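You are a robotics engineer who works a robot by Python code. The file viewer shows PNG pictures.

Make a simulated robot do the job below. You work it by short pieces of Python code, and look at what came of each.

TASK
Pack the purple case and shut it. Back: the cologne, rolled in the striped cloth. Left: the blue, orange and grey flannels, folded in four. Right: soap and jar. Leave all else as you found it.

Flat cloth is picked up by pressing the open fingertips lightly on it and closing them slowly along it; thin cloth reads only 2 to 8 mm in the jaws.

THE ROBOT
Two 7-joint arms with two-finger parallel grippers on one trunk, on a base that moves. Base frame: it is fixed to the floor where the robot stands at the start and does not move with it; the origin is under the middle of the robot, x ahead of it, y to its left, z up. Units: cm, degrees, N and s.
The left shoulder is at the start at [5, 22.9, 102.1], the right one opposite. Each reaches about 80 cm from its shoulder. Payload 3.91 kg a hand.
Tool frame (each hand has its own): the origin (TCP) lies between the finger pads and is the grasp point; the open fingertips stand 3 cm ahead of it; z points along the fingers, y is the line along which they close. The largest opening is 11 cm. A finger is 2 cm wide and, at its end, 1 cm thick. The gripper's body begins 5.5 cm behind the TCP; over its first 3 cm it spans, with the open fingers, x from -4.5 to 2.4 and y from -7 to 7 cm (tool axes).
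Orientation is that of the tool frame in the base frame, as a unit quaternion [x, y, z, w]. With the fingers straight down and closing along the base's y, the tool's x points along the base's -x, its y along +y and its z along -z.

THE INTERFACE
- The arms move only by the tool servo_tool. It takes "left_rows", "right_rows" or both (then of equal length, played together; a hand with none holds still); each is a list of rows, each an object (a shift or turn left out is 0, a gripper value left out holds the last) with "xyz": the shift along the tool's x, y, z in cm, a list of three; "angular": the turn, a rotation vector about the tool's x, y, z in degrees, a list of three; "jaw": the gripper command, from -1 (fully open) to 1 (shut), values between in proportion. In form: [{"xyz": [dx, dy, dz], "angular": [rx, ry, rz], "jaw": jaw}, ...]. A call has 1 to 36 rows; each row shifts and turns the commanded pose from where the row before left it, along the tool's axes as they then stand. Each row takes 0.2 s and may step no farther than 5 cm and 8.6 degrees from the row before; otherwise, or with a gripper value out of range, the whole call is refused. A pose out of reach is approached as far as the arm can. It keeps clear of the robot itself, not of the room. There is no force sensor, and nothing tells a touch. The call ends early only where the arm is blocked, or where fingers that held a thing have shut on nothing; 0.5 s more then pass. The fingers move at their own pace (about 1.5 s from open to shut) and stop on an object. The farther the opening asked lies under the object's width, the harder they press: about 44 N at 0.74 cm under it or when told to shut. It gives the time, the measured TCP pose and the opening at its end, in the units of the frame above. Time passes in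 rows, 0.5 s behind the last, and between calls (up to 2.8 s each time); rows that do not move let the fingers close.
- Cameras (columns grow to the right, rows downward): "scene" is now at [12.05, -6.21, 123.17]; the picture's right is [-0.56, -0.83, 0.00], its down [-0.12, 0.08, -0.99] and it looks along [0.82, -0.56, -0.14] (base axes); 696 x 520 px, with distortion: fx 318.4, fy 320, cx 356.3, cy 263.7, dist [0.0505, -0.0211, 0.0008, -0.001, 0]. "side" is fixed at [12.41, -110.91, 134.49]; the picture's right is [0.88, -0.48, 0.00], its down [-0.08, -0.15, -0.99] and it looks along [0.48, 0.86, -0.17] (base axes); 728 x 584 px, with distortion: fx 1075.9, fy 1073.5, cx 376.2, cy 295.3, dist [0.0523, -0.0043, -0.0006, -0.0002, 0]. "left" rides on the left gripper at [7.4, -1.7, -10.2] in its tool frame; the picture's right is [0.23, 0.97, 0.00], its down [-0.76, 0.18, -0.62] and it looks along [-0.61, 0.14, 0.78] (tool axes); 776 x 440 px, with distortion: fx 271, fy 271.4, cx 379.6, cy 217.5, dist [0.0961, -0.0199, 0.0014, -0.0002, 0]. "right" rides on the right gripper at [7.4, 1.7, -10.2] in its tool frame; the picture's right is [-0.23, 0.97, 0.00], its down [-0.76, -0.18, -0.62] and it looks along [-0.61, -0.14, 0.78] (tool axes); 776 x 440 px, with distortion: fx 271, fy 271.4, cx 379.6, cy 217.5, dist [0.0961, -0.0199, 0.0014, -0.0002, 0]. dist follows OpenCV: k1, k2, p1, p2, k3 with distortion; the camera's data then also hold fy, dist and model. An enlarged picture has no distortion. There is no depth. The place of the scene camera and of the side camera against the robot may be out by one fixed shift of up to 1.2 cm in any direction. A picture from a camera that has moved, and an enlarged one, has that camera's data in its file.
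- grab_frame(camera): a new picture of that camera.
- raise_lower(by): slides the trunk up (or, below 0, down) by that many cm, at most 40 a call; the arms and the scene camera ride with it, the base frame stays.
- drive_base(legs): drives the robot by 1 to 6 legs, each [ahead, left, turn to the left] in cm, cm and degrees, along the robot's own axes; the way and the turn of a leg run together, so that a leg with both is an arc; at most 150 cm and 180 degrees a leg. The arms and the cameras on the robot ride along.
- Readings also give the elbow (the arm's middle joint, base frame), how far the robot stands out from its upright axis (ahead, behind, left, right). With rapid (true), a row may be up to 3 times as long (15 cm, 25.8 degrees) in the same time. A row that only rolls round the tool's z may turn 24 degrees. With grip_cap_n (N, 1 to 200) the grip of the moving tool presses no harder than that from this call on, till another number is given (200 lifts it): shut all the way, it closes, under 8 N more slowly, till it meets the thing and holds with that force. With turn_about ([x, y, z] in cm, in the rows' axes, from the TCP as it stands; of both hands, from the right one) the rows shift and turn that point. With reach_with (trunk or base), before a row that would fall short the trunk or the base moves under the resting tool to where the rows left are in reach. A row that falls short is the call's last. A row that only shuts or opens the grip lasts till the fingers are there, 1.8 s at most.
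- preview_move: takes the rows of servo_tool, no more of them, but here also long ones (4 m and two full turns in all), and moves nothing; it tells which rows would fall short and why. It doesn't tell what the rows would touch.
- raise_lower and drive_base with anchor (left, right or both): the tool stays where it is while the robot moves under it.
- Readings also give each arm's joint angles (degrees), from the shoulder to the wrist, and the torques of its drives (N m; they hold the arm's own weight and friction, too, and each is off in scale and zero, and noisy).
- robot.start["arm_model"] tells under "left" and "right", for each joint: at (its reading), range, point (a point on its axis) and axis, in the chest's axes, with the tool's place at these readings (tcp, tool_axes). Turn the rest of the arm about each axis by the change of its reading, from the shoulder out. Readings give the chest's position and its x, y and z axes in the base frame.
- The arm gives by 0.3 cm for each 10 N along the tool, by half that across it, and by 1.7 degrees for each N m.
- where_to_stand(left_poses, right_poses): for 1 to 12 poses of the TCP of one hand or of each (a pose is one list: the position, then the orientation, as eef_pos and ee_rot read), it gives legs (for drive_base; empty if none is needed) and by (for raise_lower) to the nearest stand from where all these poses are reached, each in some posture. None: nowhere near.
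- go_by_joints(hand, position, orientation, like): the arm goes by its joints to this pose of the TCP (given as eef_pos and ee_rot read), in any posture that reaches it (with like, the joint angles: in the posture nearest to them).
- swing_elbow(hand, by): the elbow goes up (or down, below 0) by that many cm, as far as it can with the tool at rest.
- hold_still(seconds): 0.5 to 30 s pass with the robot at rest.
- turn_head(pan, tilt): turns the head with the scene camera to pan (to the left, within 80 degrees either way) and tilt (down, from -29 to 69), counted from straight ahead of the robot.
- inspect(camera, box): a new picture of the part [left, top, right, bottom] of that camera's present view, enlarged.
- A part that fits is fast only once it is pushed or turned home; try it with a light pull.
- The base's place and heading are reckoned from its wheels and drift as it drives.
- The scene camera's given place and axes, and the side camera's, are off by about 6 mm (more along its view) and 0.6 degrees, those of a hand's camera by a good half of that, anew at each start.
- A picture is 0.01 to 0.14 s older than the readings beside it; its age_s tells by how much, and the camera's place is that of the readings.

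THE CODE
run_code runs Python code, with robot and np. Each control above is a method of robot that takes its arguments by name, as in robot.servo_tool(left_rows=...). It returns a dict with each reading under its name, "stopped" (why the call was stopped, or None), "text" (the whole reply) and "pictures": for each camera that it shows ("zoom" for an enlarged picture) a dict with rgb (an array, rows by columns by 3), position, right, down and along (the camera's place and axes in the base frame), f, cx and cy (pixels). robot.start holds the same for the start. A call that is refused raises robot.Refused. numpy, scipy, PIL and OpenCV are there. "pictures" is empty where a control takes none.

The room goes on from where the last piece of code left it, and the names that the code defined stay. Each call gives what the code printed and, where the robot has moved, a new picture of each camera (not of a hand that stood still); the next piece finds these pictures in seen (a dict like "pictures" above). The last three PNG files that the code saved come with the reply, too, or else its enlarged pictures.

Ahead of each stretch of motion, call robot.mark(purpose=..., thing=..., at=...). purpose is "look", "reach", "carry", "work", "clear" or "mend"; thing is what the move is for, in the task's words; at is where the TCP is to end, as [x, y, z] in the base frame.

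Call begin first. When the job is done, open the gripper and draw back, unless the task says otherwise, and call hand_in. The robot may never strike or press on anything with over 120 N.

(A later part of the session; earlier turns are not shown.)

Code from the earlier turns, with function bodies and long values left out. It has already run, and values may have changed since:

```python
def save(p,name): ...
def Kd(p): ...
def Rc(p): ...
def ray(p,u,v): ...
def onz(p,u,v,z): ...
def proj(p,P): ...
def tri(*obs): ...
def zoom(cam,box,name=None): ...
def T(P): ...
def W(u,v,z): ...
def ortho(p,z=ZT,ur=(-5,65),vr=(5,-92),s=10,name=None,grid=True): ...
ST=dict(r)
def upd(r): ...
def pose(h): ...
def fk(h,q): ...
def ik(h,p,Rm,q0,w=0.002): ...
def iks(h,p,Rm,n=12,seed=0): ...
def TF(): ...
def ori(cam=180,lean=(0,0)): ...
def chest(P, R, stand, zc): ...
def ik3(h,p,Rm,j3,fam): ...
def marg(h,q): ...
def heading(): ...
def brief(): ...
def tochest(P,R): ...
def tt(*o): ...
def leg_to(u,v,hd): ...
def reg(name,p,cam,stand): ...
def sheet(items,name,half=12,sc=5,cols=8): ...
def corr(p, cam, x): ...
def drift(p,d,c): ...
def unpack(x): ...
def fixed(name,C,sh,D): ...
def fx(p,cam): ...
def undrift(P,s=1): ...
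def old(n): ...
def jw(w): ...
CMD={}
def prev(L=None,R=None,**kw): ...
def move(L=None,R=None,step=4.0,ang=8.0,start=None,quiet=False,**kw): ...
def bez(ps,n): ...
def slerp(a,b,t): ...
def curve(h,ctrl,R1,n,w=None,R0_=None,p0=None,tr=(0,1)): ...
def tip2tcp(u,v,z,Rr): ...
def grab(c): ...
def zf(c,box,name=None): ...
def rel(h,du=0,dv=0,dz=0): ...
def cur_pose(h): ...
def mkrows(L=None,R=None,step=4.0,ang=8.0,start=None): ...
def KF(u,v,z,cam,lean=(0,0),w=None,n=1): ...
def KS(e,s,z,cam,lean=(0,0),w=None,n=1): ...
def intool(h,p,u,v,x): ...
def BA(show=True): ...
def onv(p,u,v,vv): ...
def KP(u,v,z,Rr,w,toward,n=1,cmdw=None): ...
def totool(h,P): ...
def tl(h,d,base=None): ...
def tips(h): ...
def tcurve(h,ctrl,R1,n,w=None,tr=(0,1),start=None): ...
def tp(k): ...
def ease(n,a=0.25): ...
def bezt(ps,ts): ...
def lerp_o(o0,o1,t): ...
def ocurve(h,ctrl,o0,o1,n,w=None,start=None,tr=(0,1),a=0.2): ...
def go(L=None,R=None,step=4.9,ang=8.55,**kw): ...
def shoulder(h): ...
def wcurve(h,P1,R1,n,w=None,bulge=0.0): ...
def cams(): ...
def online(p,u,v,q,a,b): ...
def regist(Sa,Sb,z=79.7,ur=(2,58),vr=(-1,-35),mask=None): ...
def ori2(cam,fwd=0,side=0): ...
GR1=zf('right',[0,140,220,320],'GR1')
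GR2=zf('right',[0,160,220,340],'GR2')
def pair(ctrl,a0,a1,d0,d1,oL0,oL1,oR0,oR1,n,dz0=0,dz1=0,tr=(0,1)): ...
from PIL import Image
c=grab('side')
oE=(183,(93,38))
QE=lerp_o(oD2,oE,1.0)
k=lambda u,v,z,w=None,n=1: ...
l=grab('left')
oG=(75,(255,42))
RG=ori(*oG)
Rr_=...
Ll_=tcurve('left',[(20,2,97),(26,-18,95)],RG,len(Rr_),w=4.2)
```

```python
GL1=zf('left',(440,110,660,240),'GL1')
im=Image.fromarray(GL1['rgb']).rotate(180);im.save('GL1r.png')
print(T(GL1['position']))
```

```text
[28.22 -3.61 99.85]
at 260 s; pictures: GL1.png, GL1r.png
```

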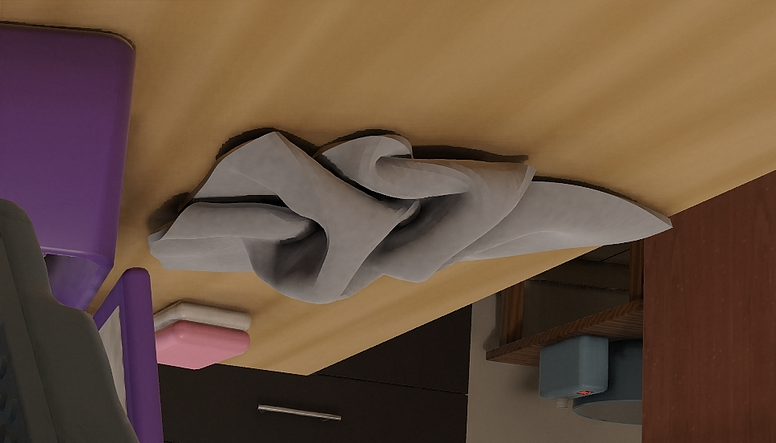

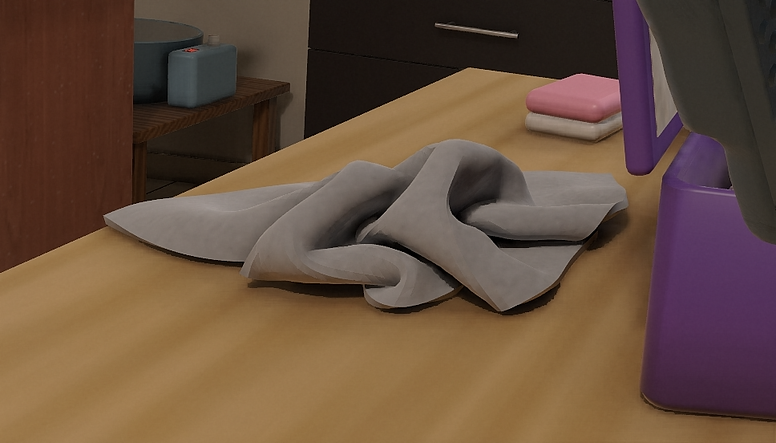

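```python
print('A',tt((GR1,210,106),(GR2,194,110),(GL1,276,133)))
print('B',tt((GR1,452,308),(GR2,456,307),(GL1,535,168)))
print('C',tt((GR1,481,398),(GL1,672,226)))
print('D',tt((GR1,305,289),(GR2,298,293),(GL1,420,203)))
for nm,(x,y) in dict(lidback=(149,274),lidfront=(124,272),lidback2=(161,440),caseback=(115,255),casebot=(135,45)).items():
    print(nm,onv(GL1,x,y,-36.9))
for x,y in [(276,133),(250,141),(222,158),(195,197),(300,147),(330,172),(370,197)]:
    print((x,y),[T(onz(GL1,x,y,z)) for z in (80.1,80.6,81.2)])
for x,y in [(210,106),(150,95),(80,86),(10,85),(222,135),(238,190)]:
    print((x,y),[T(onz(GR1,x,y,z)) for z in (80.1,80.6,81.2)])
print('shadow',[T(onz(GR1,x,y,79.65)) for x,y in [(210,98),(150,75),(80,66),(10,74)]])
```

```text
A (array([ 41.71, -45.89,  78.72]), array([0.09, 0.12, 0.1 ]))
B (array([ 52.24, -44.79,  79.67]), array([0.09, 0.09, 0.09]))
C (array([ 61.06, -49.45,  79.65]), array([0.14, 0.14]))
D (array([ 49.03, -47.9 ,  80.63]), array([0.11, 0.15, 0.22]))
lidback [ 34.89 -36.9   89.03]
lidfront [ 34.02 -36.9   89.07]
lidback2 [ 35.86 -36.9   94.92]
caseback [ 33.64 -36.9   88.47]
casebot [ 33.54 -36.9   80.17]
(276, 133) [array([ 40.79, -42.94,  80.1 ]), array([ 40.47, -41.95,  80.6 ]), array([ 40.09, -40.75,  81.2 ])]
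(250, 141) [array([ 40.04, -43.94,  80.1 ]), array([ 39.74, -42.92,  80.6 ]), array([ 39.38, -41.7 ,  81.2 ])]
(222, 158) [array([ 39.45, -45.95,  80.1 ]), array([ 39.17, -44.88,  80.6 ]), array([ 38.82, -43.59,  81.2 ])]
(195, 197) [array([ 39.59, -50.85,  80.1 ]), array([ 39.3 , -49.66,  80.6 ]), array([ 38.96, -48.22,  81.2 ])]
(300, 147) [array([ 42.19, -44.02,  80.1 ]), array([ 41.84, -43.  ,  80.6 ]), array([ 41.41, -41.77,  81.2 ])]
(330, 172) [array([ 44.34, -46.22,  80.1 ]), array([ 43.93, -45.14,  80.6 ]), array([ 43.44, -43.85,  81.2 ])]
(370, 197) [array([ 47.11, -48.5 ,  80.1 ]), array([ 46.63, -47.37,  80.6 ]), array([ 46.05, -46.  ,  81.2 ])]
(210, 106) [array([ 40.44, -43.55,  80.1 ]), array([ 40.02, -42.69,  80.6 ]), array([ 39.51, -41.67,  81.2 ])]
(150, 95) [array([ 39.95, -44.9 ,  80.1 ]), array([ 39.55, -43.99,  80.6 ]), array([ 39.06, -42.9 ,  81.2 ])]
(80, 86) [array([ 39.52, -46.59,  80.1 ]), array([ 39.13, -45.62,  80.6 ]), array([ 38.67, -44.45,  81.2 ])]
(10, 85) [array([ 39.37, -48.61,  80.1 ]), array([ 38.98, -47.56,  80.6 ]), array([ 38.52, -46.3 ,  81.2 ])]
(222, 135) [array([ 41.55, -44.32,  80.1 ]), array([ 41.08, -43.43,  80.6 ]), array([ 40.52, -42.37,  81.2 ])]
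(238, 190) [array([ 43.97, -46.22,  80.1 ]), array([ 43.41, -45.26,  80.6 ]), array([ 42.74, -44.11,  81.2 ])]
shadow [array([ 40.53, -44.02,  79.65]), array([ 39.63, -44.93,  79.65]), array([ 39.2 , -46.64,  79.65]), array([ 39.34, -49.06,  79.65])]
at 260 s; pictures: none, as the robot has not moved
```

```python
oG2=ori2(66,40,-4.5);RG2=ori(*oG2);print(np.round(TF().T@RG2.as_matrix(),3))
print(ik3('left',*chest(tip2tcp(40.4,-45.3,80.6,RG2),RG2,(-27,-36,-40),117.15),-90,'B'))
leg=leg_to(-27,-36,-40);print(leg)
robot.mark(purpose='reach',thing='grey flannel',at=list(map(float,tip2tcp(40.4,-45.3,80.6,RG2))))
r=upd(robot.drive_base(legs=[leg],anchor='left'));CMD.clear();print(r['text'][:400]);brief()
```

```text
[[ 0.34  0.92 -0.2 ]
 [ 0.69 -0.38 -0.62]
 [-0.64  0.07 -0.76]]
[ 67.28  50.3  -90.    46.74 135.92 -61.06 -98.06]
[3.343145005353717, -13.49224617100507, -55.55440028678822]
time_s: 267.7
left_eef_pos: [92.59, 10.59, 97.21]
left_ee_rot: [0.819, 0.449, -0.313, 0.172]
left_grip_width: 4.21
left_joint angles: [82.1, 2.4, -85.0, 42.8, 122.8, -80.6, -83.6]
left_joint torques: [16.2, -0.68, 4.43, 0.66, 0.6, 0.02, 0.09]
left_elbow: [76.27, 40.5, 112.99]
right_eef_pos: [69.01, -26.91, 101.43]
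right_ee_rot: [0.131, 0.937, 0.321, 0.045]
right_grip_width: 0.65
right_joint angles
left T [ 26.36 -16.05  97.21] w 4.21 q [82.1, 2.4, -85.0, 42.8, 122.8, -80.6, -83.6] elb [  1.73   7.49 112.99]
right T [ 15.28 -58.94 101.43] w 0.65 q [75.6, 103.1, -80.1, 100.3, 130.2, -80.3, 5.1] elb [-14.03 -74.68 118.71]
t 267.7 chest [-27.41 -22.86 117.14] hd 14.3 out [65.0, 30.0, 30.0, 62.0] stopped stopped in leg 1: the robot was blocked (the scanner: something stands in the base's way); the commanded pose is now the measured one
at 268 s; pictures: scene, right, side
```

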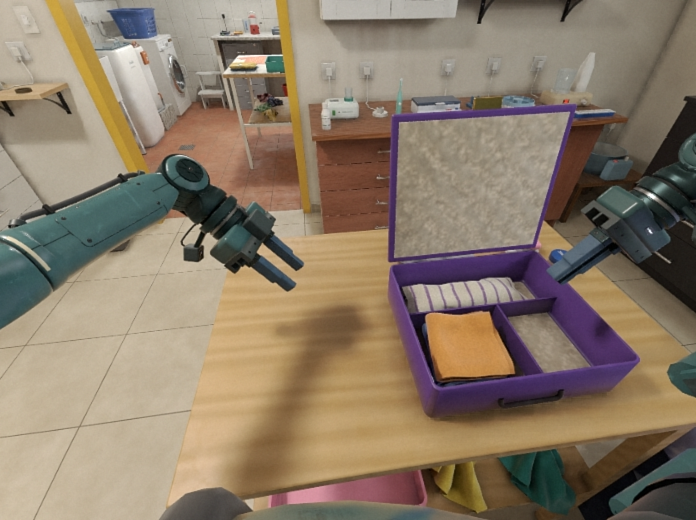

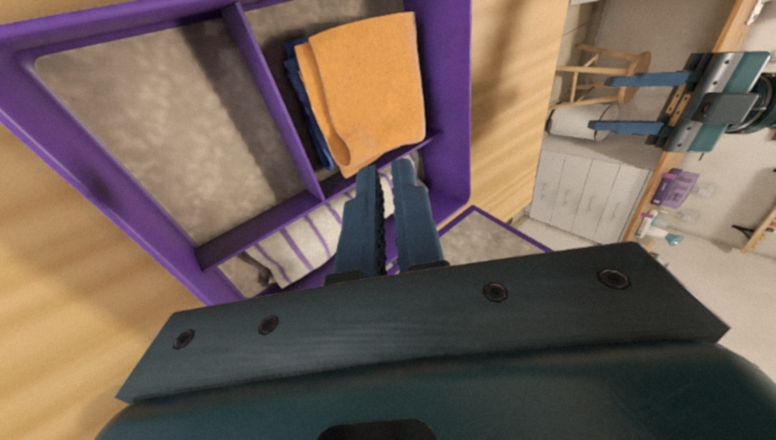

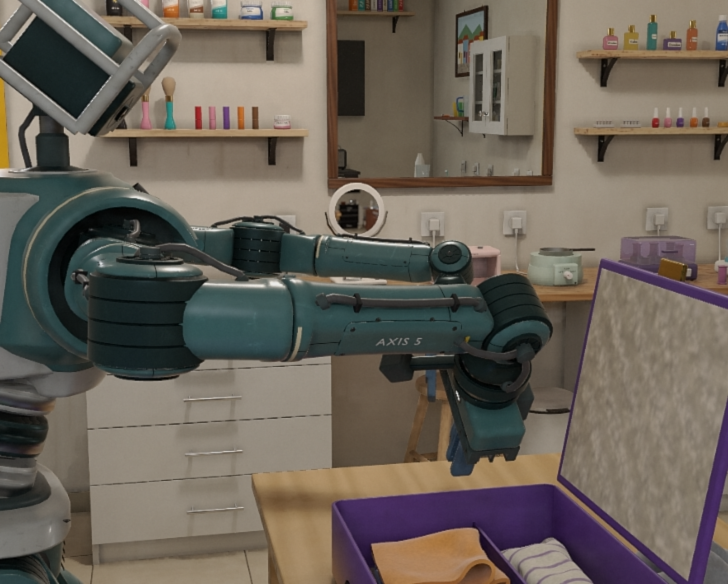

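```python
l1=leg_to(-28.3,-33.5,14.3);print(l1)
r=upd(robot.drive_base(legs=[[l1[0],l1[1],0.0],[0,0,-54.5]],anchor='left'));CMD.clear();brief()
```

```text
[-3.4907753884258876, -10.091871416686926, -0.004032339201444302]
left T [ 26.25 -16.09  97.23] w 4.21 q [69.6, 109.1, -87.0, 99.0, 138.5, -67.8, -91.2] elb [  3.58   8.64 120.1 ]
right T [-32.8  -89.29 101.42] w 0.65 q [75.6, 103.1, -80.0, 100.3, 130.3, -80.4, 5.1] elb [-62.65 -74.63 118.7 ]
t 278.2 chest [-28.34 -33.61 117.1 ] hd -40.06 out [36.0, 30.0, 66.0, 62.0] stopped None
at 278 s; pictures: scene, right, side
```

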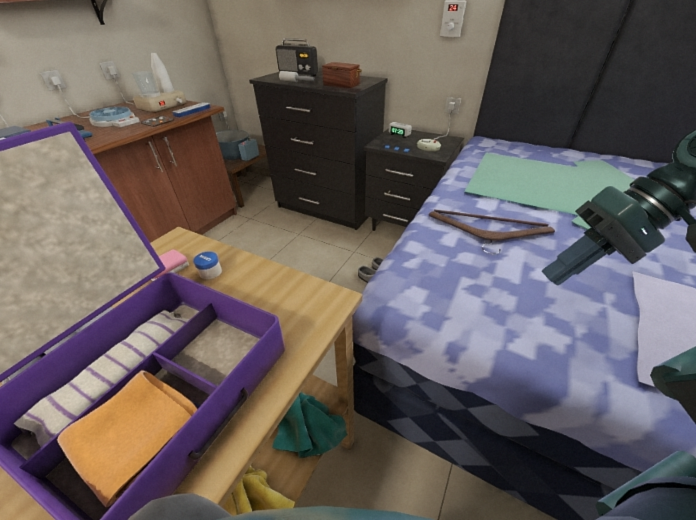

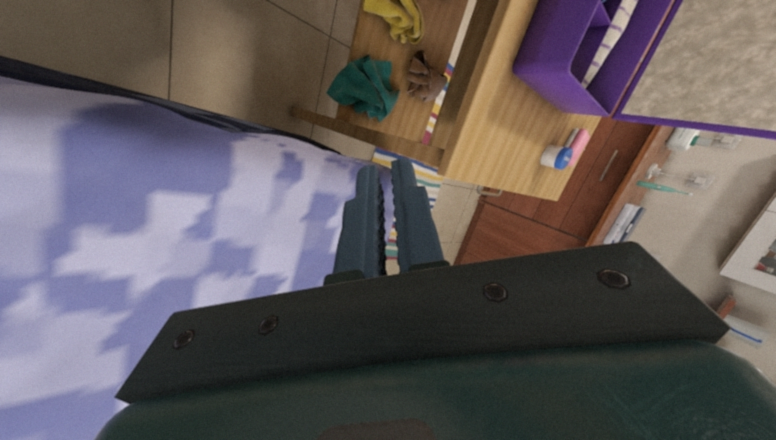

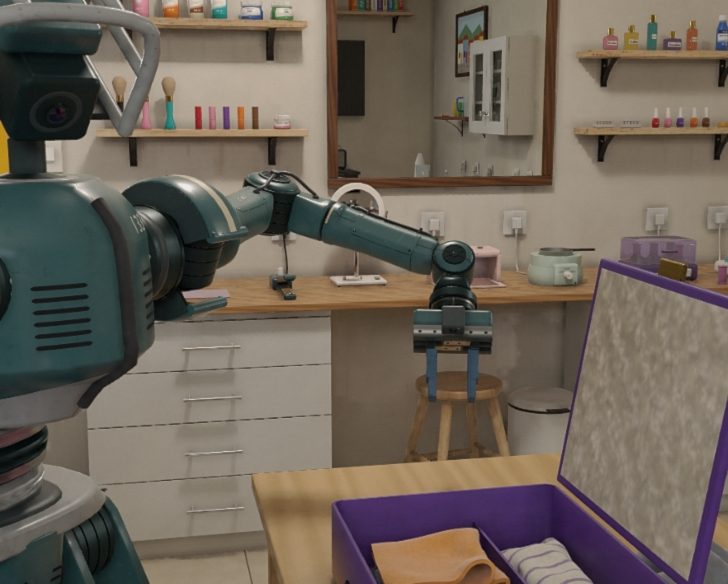

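```python
GL2=zf('left',(440,110,660,240),'GL2')
SJ1=zf('scene',(140,215,260,305),'SJ1')
SJ2=zf('right',(510,105,620,185),'SJ2')
print(T(GL2['position']))
P=W(40.6,-43.0,80.15)
print(proj(GL1,P[None]),proj(GL2,P[None]))
```

```text
[28.05 -3.67 99.83]
[[270.81 134.23]] [[278.47 134.08]]
at 278 s; pictures: GL2.png, SJ1.png, SJ2.png
```

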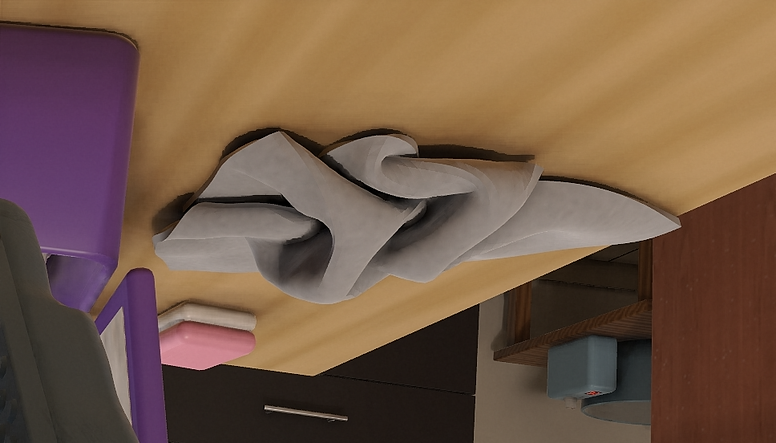

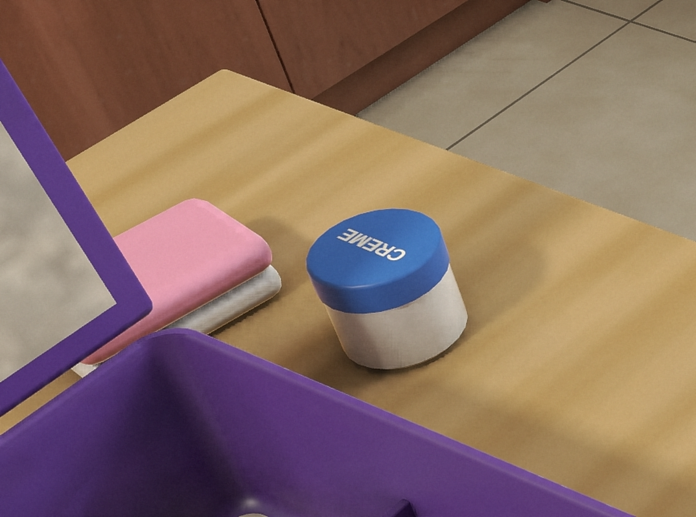

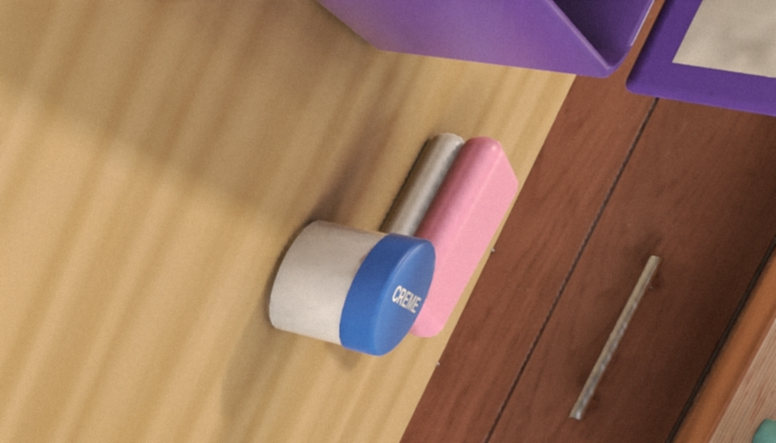

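```python
robot.mark(purpose='reach',thing='grey flannel',at=list(map(float,tip2tcp(40.4,-45.3,80.6,RG2))))
r=go(L=ocurve('left',[(36,-20,93),(42,-28,89),(41.6,-40.5,84.3)],oG,oG2,10,w=3.6))
GL3=zf('left',(260,40,560,240),'GL3')
```

```text
left 10 rows T [ 42.13 -38.68  86.6 ] err [-0.06 -0.02  0.01] 0.2 w 3.61 q [69.0, 51.6, -84.7, 42.3, 132.2, -68.6, -98.1]
at 281 s; pictures: scene, left, side, GL3.png
```

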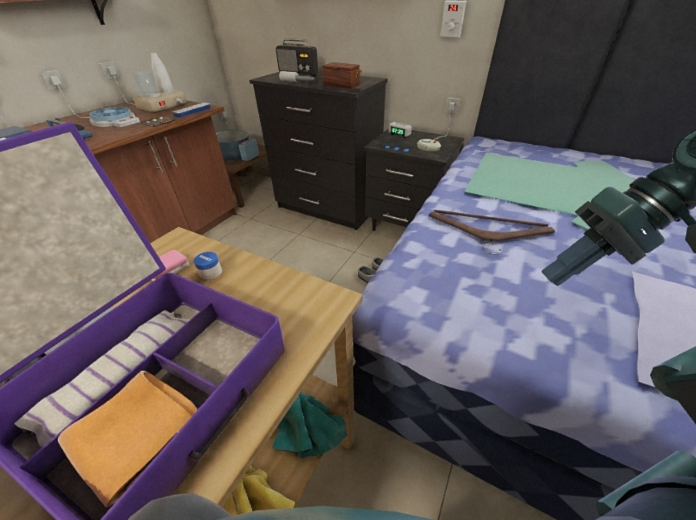

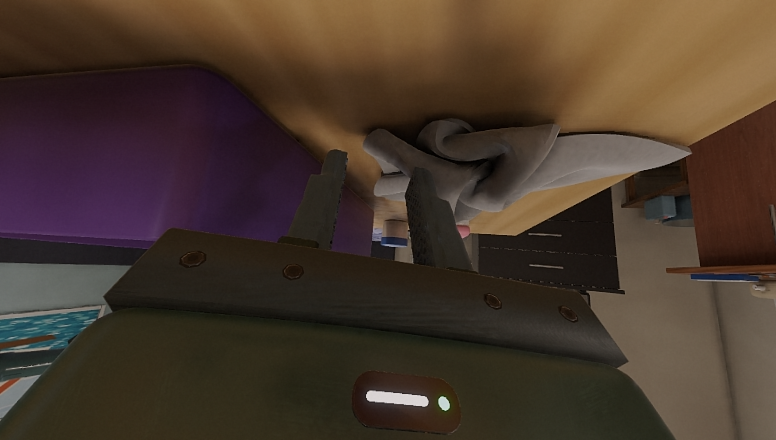

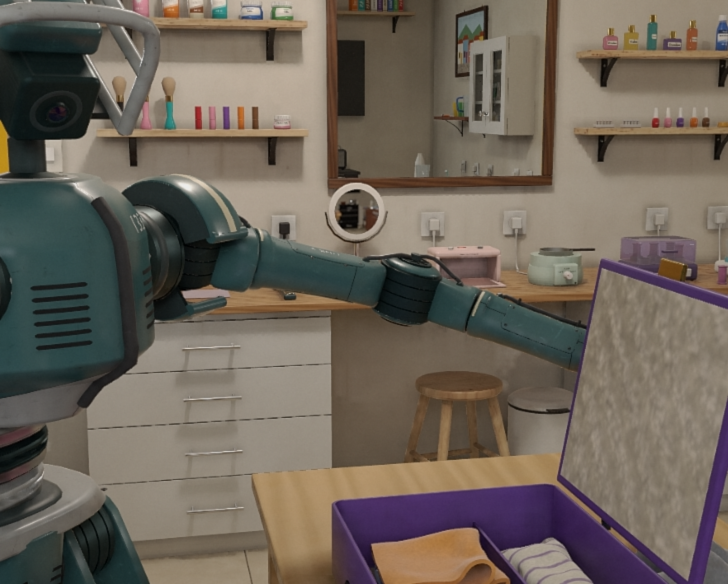

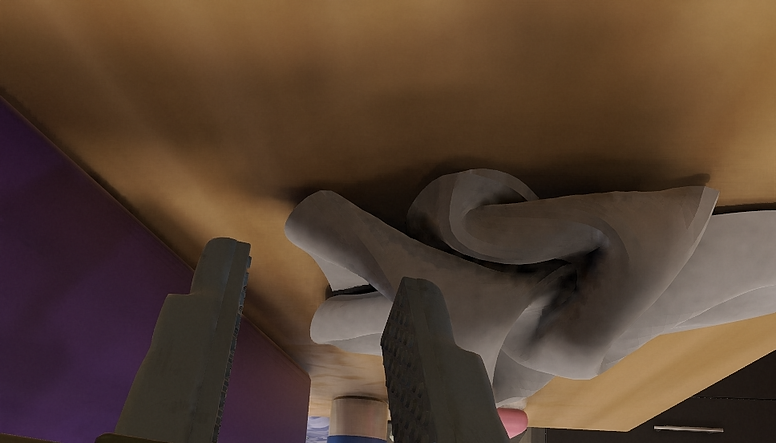

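```python
print(T(GL3['position']))
GL4=zf('left',(350,105,470,185),None)
im=np.clip(GL4['rgb'].astype(float)*2.0,0,255).astype(np.uint8);Image.fromarray(im).save('GL4.png')
print('A',tt((GL2,281,132),(GL3,329,190)))
print('A',tt((GR1,210,106),(GL3,329,190)))
print('B',tt((GL2,542,168),(GL3,718,192)))
for x,y in [(329,190),(305,198),(285,228),(360,208),(410,238),(470,260)]:
    print((x,y),[T(onz(GL3,x,y,z)) for z in (80.1,80.6,81.2)])
```

```text
[ 45.21 -26.54  89.44]
A (array([ 40.87, -43.52,  79.74]), array([0.04, 0.04]))
A (array([ 40.75, -44.09,  79.57]), array([0.19, 0.19]))
B (array([ 51.8 , -44.12,  79.9 ]), array([0.02, 0.02]))
(329, 190) [array([ 41.06, -42.8 ,  80.1 ]), array([ 41.28, -41.93,  80.6 ]), array([ 41.55, -40.88,  81.2 ])]
(305, 198) [array([ 40.22, -43.2 ,  80.1 ]), array([ 40.49, -42.31,  80.6 ]), array([ 40.81, -41.24,  81.2 ])]
(285, 228) [array([ 39.04, -45.13,  80.1 ]), array([ 39.37, -44.14,  80.6 ]), array([ 39.76, -42.95,  81.2 ])]
(360, 208) [array([ 41.8 , -43.94,  80.1 ]), array([ 41.98, -43.  ,  80.6 ]), array([ 42.2 , -41.89,  81.2 ])]
(410, 238) [array([ 43.17, -46.11,  80.1 ]), array([ 43.28, -45.06,  80.6 ]), array([ 43.41, -43.81,  81.2 ])]
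(470, 260) [array([ 45.17, -48.01,  80.1 ]), array([ 45.17, -46.86,  80.6 ]), array([ 45.18, -45.48,  81.2 ])]
at 281 s; pictures: GL4.png
```

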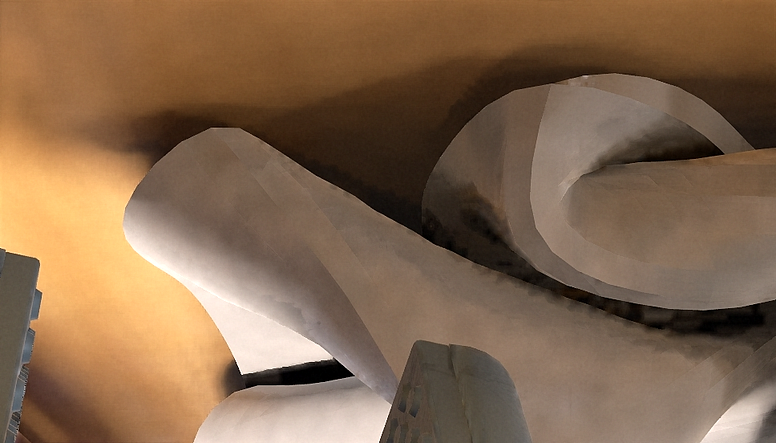

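```python
tw=(-1,0,0)
K=[KP(39.2,-42.0,83.0,RG2,3.6,tw,1),KP(38.6,-44.0,82.0,RG2,3.6,tw,2),KP(38.46,-44.8,81.1,RG2,3.6,tw,2),KP(38.46,-44.85,80.55,RG2,3.6,tw,2)]
r=go(L=K,grip_cap_n=35)
print(ST['left_joint torques'])
GL4=zf('left',(300,90,480,220),None)
im=np.clip(GL4['rgb'].astype(float)*2.0,0,255).astype(np.uint8);Image.fromarray(im).rotate(180).save('GL4.png')
```

```text
left 7 rows T [ 40.78 -43.68  83.4 ] err [0.08 0.01 0.43] 0.6 w 3.59 q [66.1, 43.9, -83.1, 37.9, 130.8, -64.8, -97.9]
[10.14, 1.26, 1.54, -0.16, -0.15, 0.01, 0.09]
at 282 s; pictures: scene, left, side, GL4.png
```

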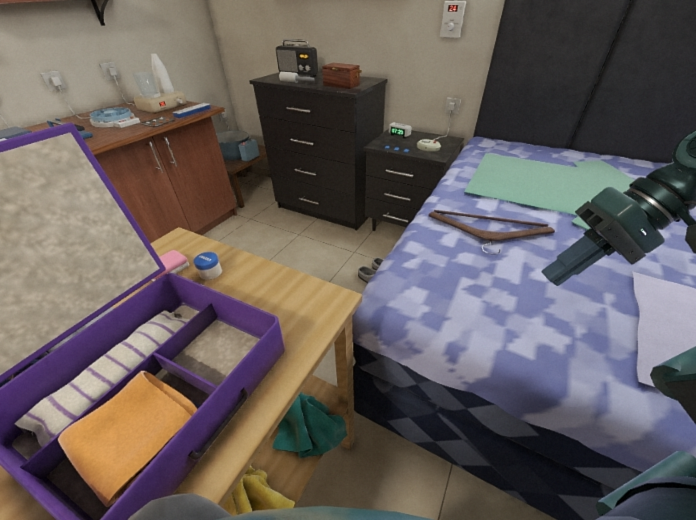

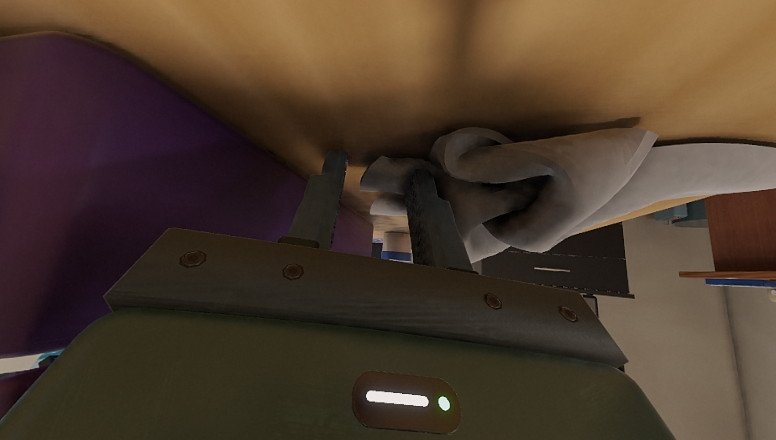

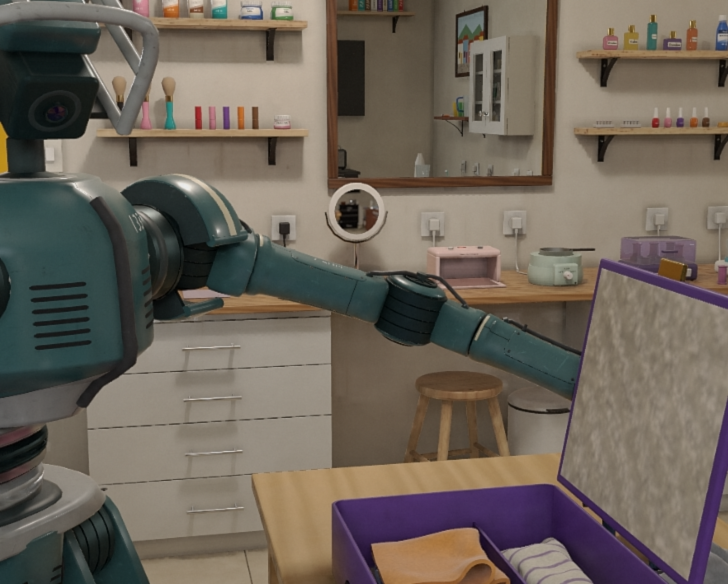

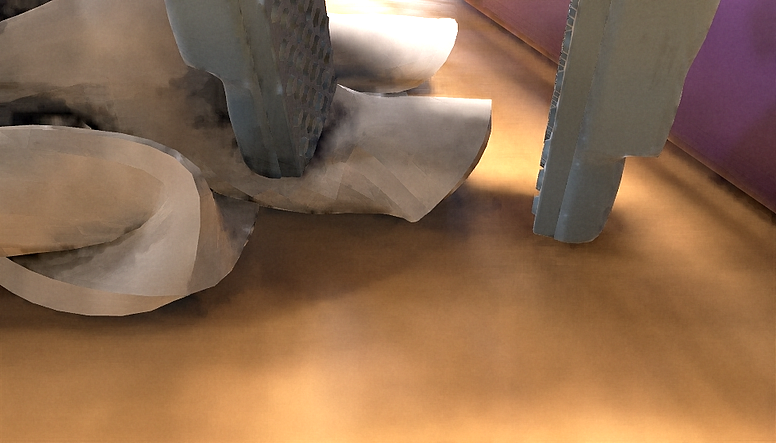

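```python
yv=np.array([0.92,-0.38]);p0=np.array([38.46,-44.85])
K=[]
for i in range(1,9):
    t=i/8;w=3.6*(1-t)+0.2*t;p_=p0+yv*2.6*t
    K.append(KP(p_[0],p_[1],80.55+0.25*min(1,2*t),RG2,w,tw,1,cmdw=(w if i<8 else 0)))
K.append(K[-1][:3]+(2,))
r=go(L=K,grip_cap_n=35)
GL4=zf('left',(300,90,480,220),None)
im=np.clip(GL4['rgb'].astype(float)*2.0,0,255).astype(np.uint8);Image.fromarray(im).rotate(180).save('GL4.png')
```

```text
left 10 rows T [ 41.6  -44.06  83.46] err [ 0.07 -0.03  0.36] 0.7 w 0.47 q [66.7, 40.7, -82.3, 31.7, 130.9, -67.1, -99.8]
at 284 s; pictures: scene, left, side, GL4.png
```

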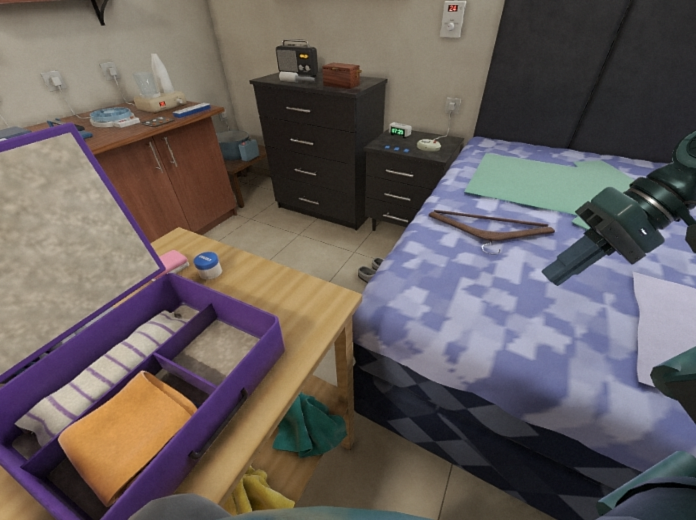

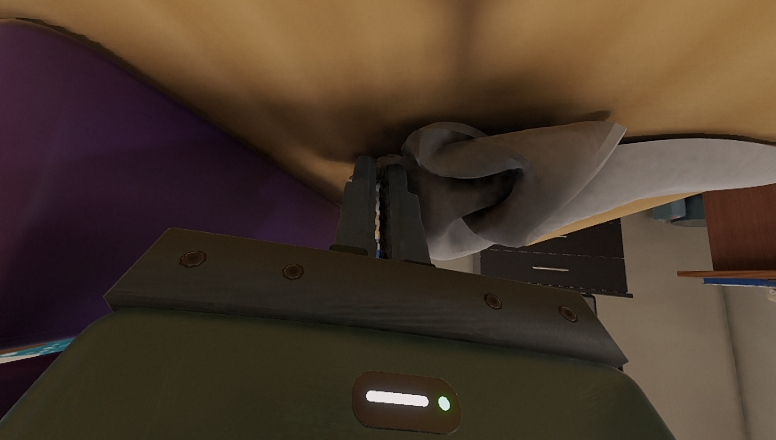

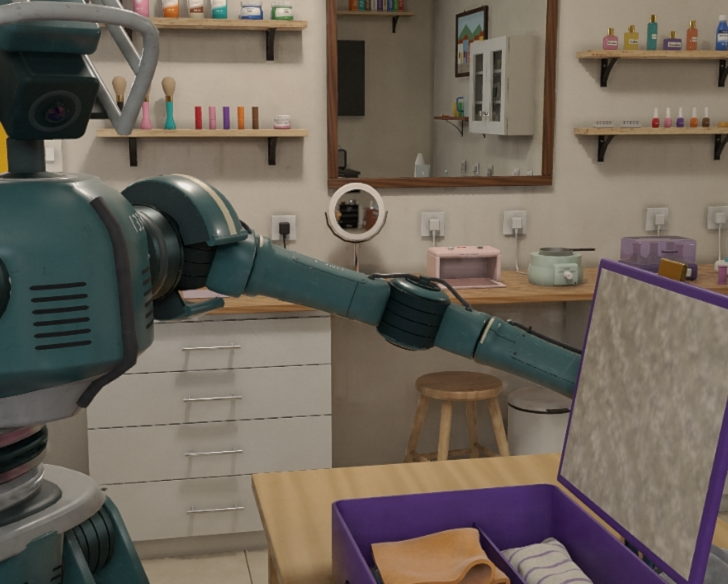

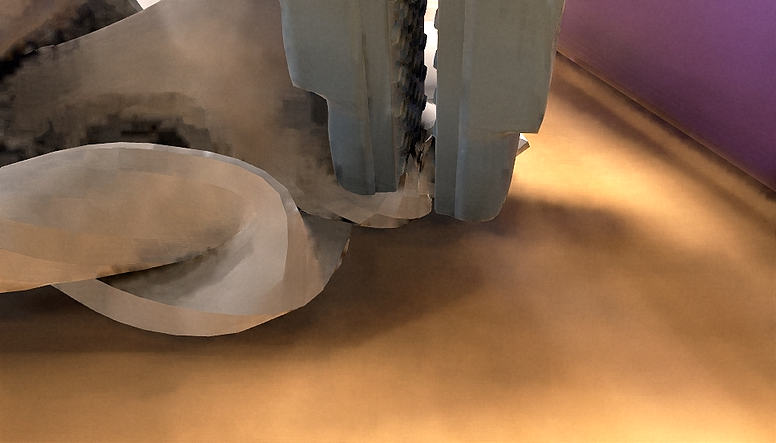

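```python
oG3=ori2(80,33,0)
K=ocurve('left',[(41.6,-43,84),(43,-32,84.5),(41,-20,84),(37,-12,84)],oG2,oG3,14,tr=(0.35,1))
robot.mark(purpose='carry',thing='grey flannel',at=list(map(float,K[-1][0])))
r=go(L=K)
GL4=zf('left',(200,60,600,280),None)
im=np.clip(GL4['rgb'].astype(float)*1.5,0,255).astype(np.uint8);Image.fromarray(im).rotate(180).save('GL4.png')
```

```text
left 14 rows T [ 37.31 -10.36  86.37] err [ 0.03  0.03 -0.15] 0.3 w 0.44 q [57.0, 87.6, -87.2, 60.9, 140.6, -68.2, -105.5]
at 288 s; pictures: scene, left, side, GL4.png
```

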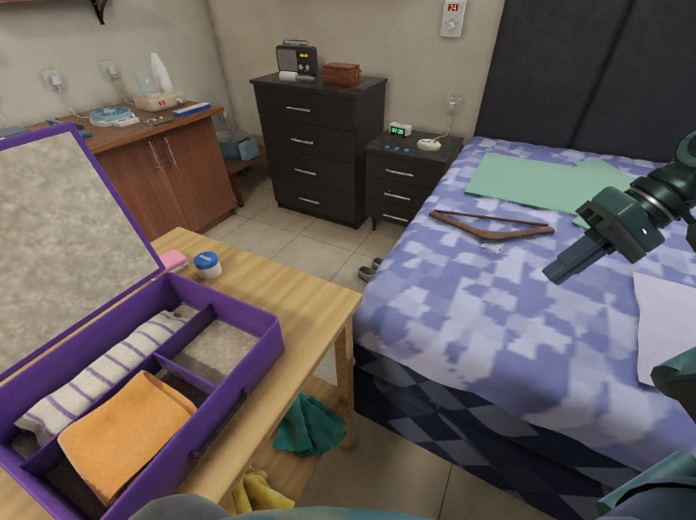

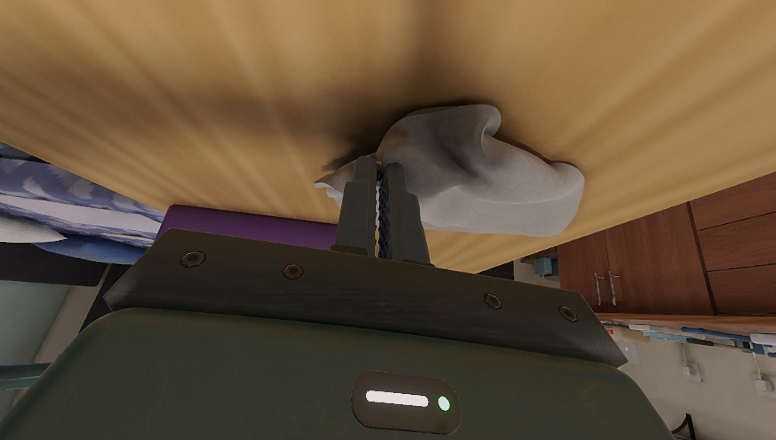

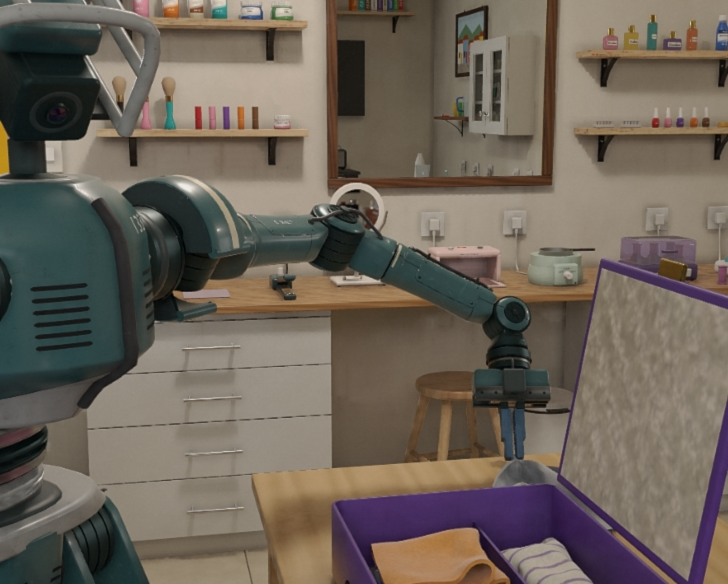

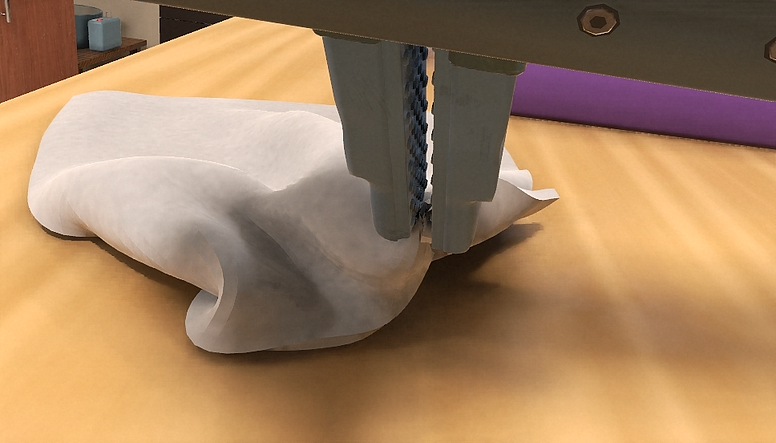

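```python
oG4=ori2(85,25,0)
K=ocurve('left',[(33,-7,84),(26,-5,84),(20,-5,84)],oG3,oG4,9)
robot.mark(purpose='carry',thing='grey flannel',at=list(map(float,K[-1][0])))
r=go(L=K)
if r is not None:
    GL4=zf('left',(200,60,600,280),None)
    im=np.clip(GL4['rgb'].astype(float)*1.5,0,255).astype(np.uint8);Image.fromarray(im).rotate(180).save('GL4.png')
```

```text
left 9 rows T [20.11 -3.7  86.66] err [-0.    0.03 -0.06] 0.3 w 0.44 q [51.5, 118.9, -99.6, 103.7, 137.4, -44.0, -103.0]
at 290 s; pictures: scene, left, side, GL4.png
```

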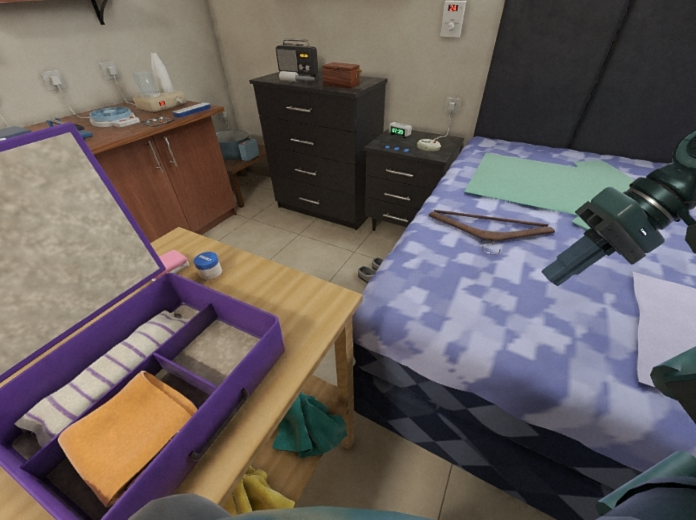

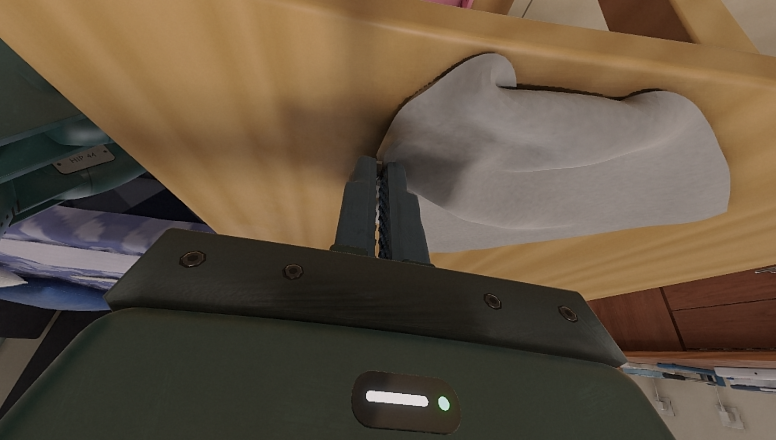

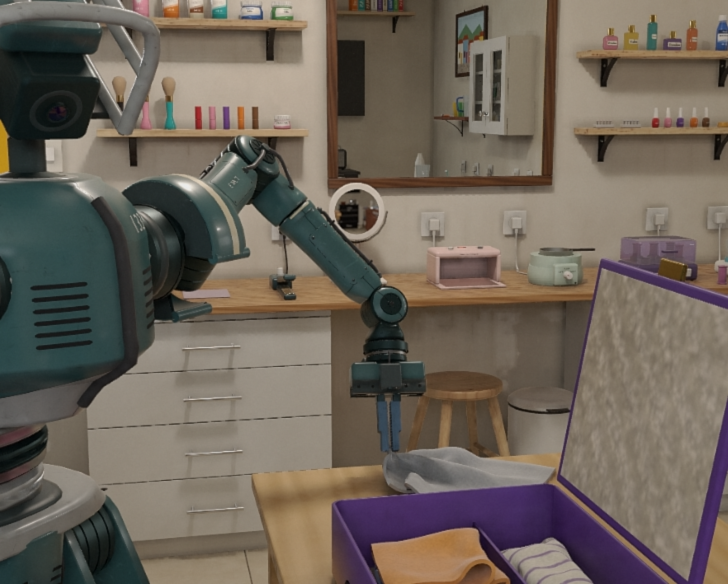

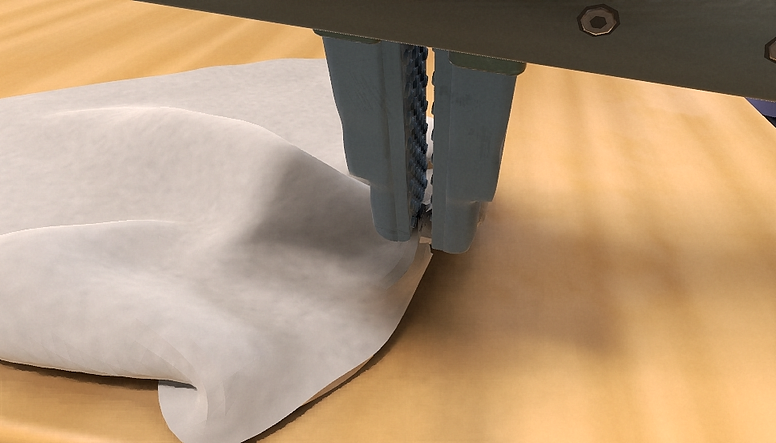

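```python
a_=np.radians(15);d=np.array([0.1,11.0])
robot.mark(purpose='reach',thing='grey flannel',at=list(map(float,W(24,-24,83))))
r=upd(robot.drive_base(legs=[[0,0,55.0],[float(d[0]*np.cos(a_)+d[1]*np.sin(a_)),float(-d[0]*np.sin(a_)+d[1]*np.cos(a_)),0]],anchor='left'));CMD.clear();brief()
a=grab('scene');ortho(a,80.2,(0,60),(5,-45),12,'o1')
h3=zf('scene',(190,200,430,380),'h3')
```

```text
left T [20.05 -3.53 86.66] w 0.44 q [66.8, 22.6, -75.7, 70.3, 91.5, -77.1, -68.0] elb [ -6.07  17.9  106.01]
right T [ 14.97 -57.72 101.44] w 0.65 q [75.7, 103.1, -80.0, 100.3, 130.2, -80.4, 5.1] elb [-14.04 -74.07 118.7 ]
t 300.7 chest [-28.35 -22.44 117.1 ] hd 15.38 out [60.0, 30.0, 40.0, 62.0] stopped None
at 301 s; pictures: scene, right, side, o1.png, h3.png
```

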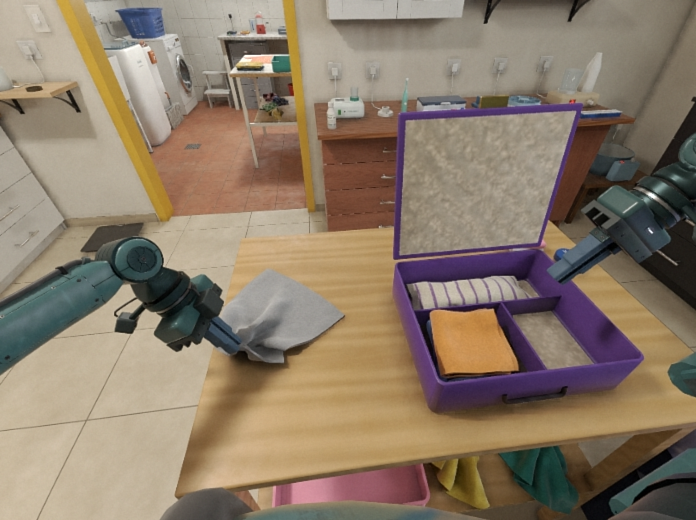

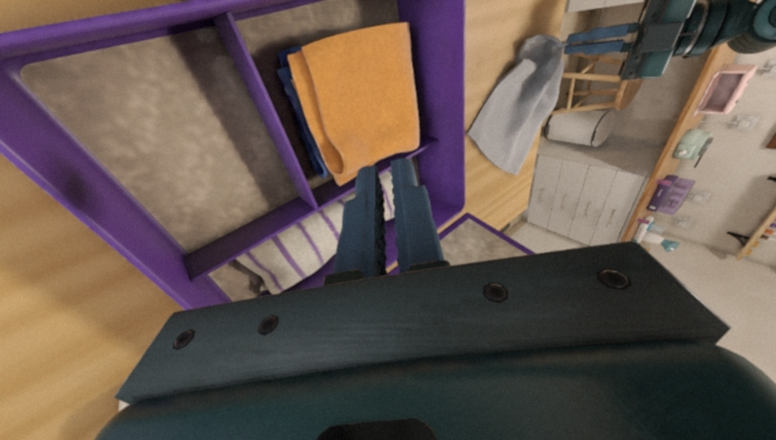

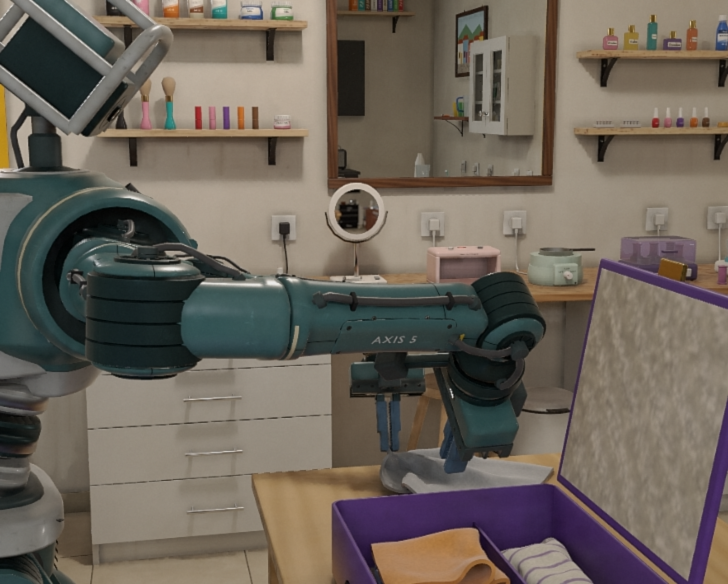

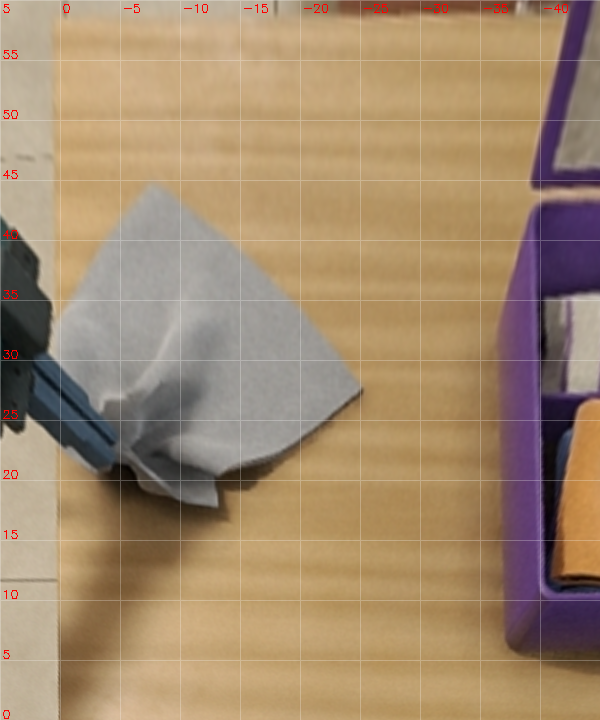

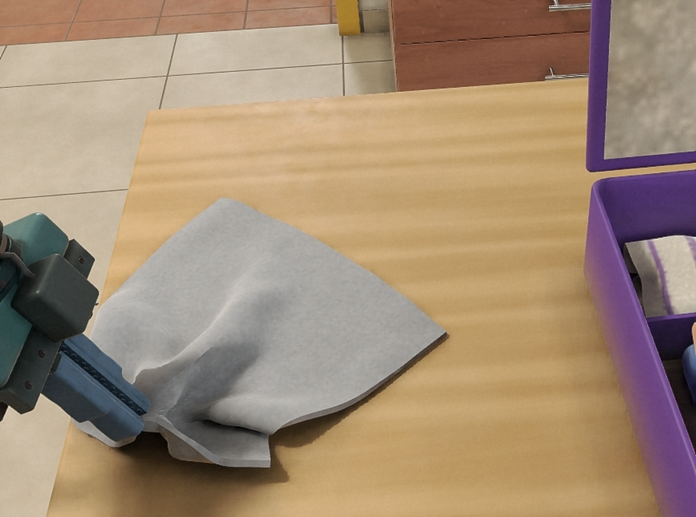

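```python
h4=zf('scene',(200,300,310,382),'h4')
g4=zf('right',(460,20,620,130),'g4')
s4_=zf('side',(360,420,560,520),'s4')
```

```text
at 301 s; pictures: h4.png, g4.png, s4.png
```

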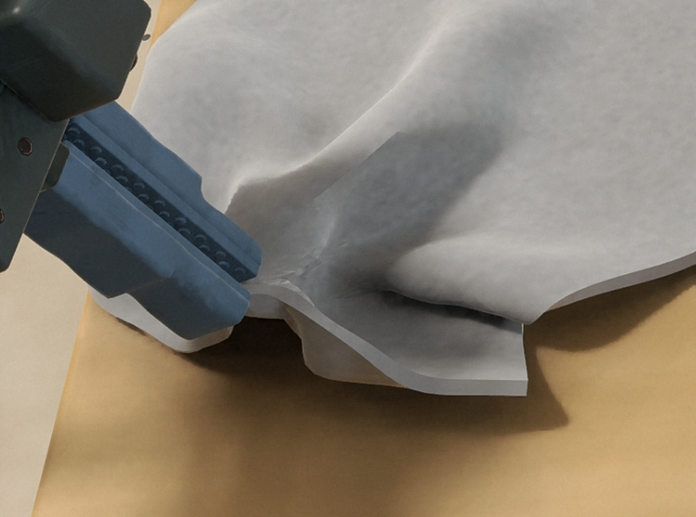

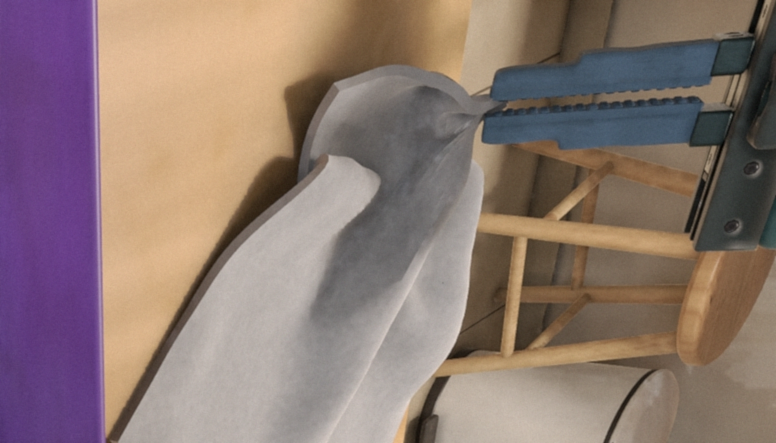

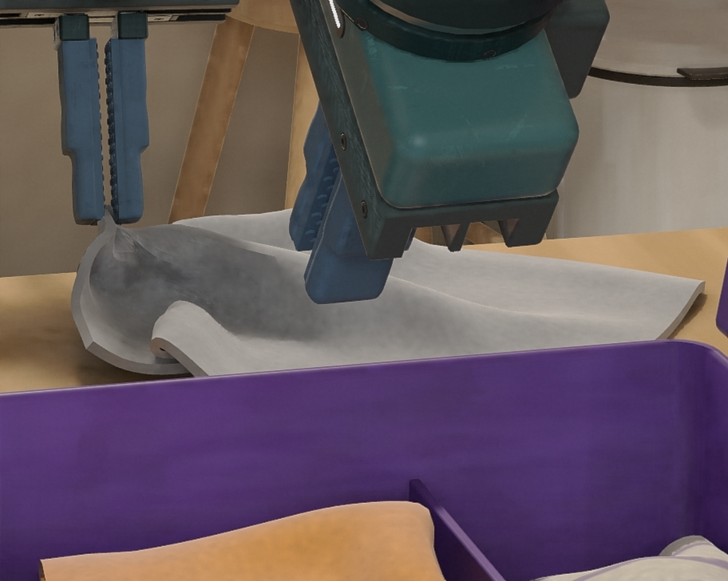

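```python
oN=(308,(38,5));RN=ori(*oN)
K=ocurve('right',[(18,-45,99),(23,-31,95),(25.6,-25.2,85)],oE,oN,17,w=3.6)
robot.mark(purpose='reach',thing='grey flannel',at=list(map(float,tip2tcp(27,-24,80,RN))))
r=go(R=K)
g4=zf('right',(250,60,530,260),'g4')
h4=zf('scene',(220,260,380,380),'h4')
```

```text
right 28 rows T [ 25.38 -25.33  87.93] err [-0.01  0.03 -0.06] 0.1 w 3.56 q [76.8, 37.6, -89.6, 90.0, 76.9, -78.0, -59.2]
at 307 s; pictures: scene, right, side, g4.png, h4.png
```

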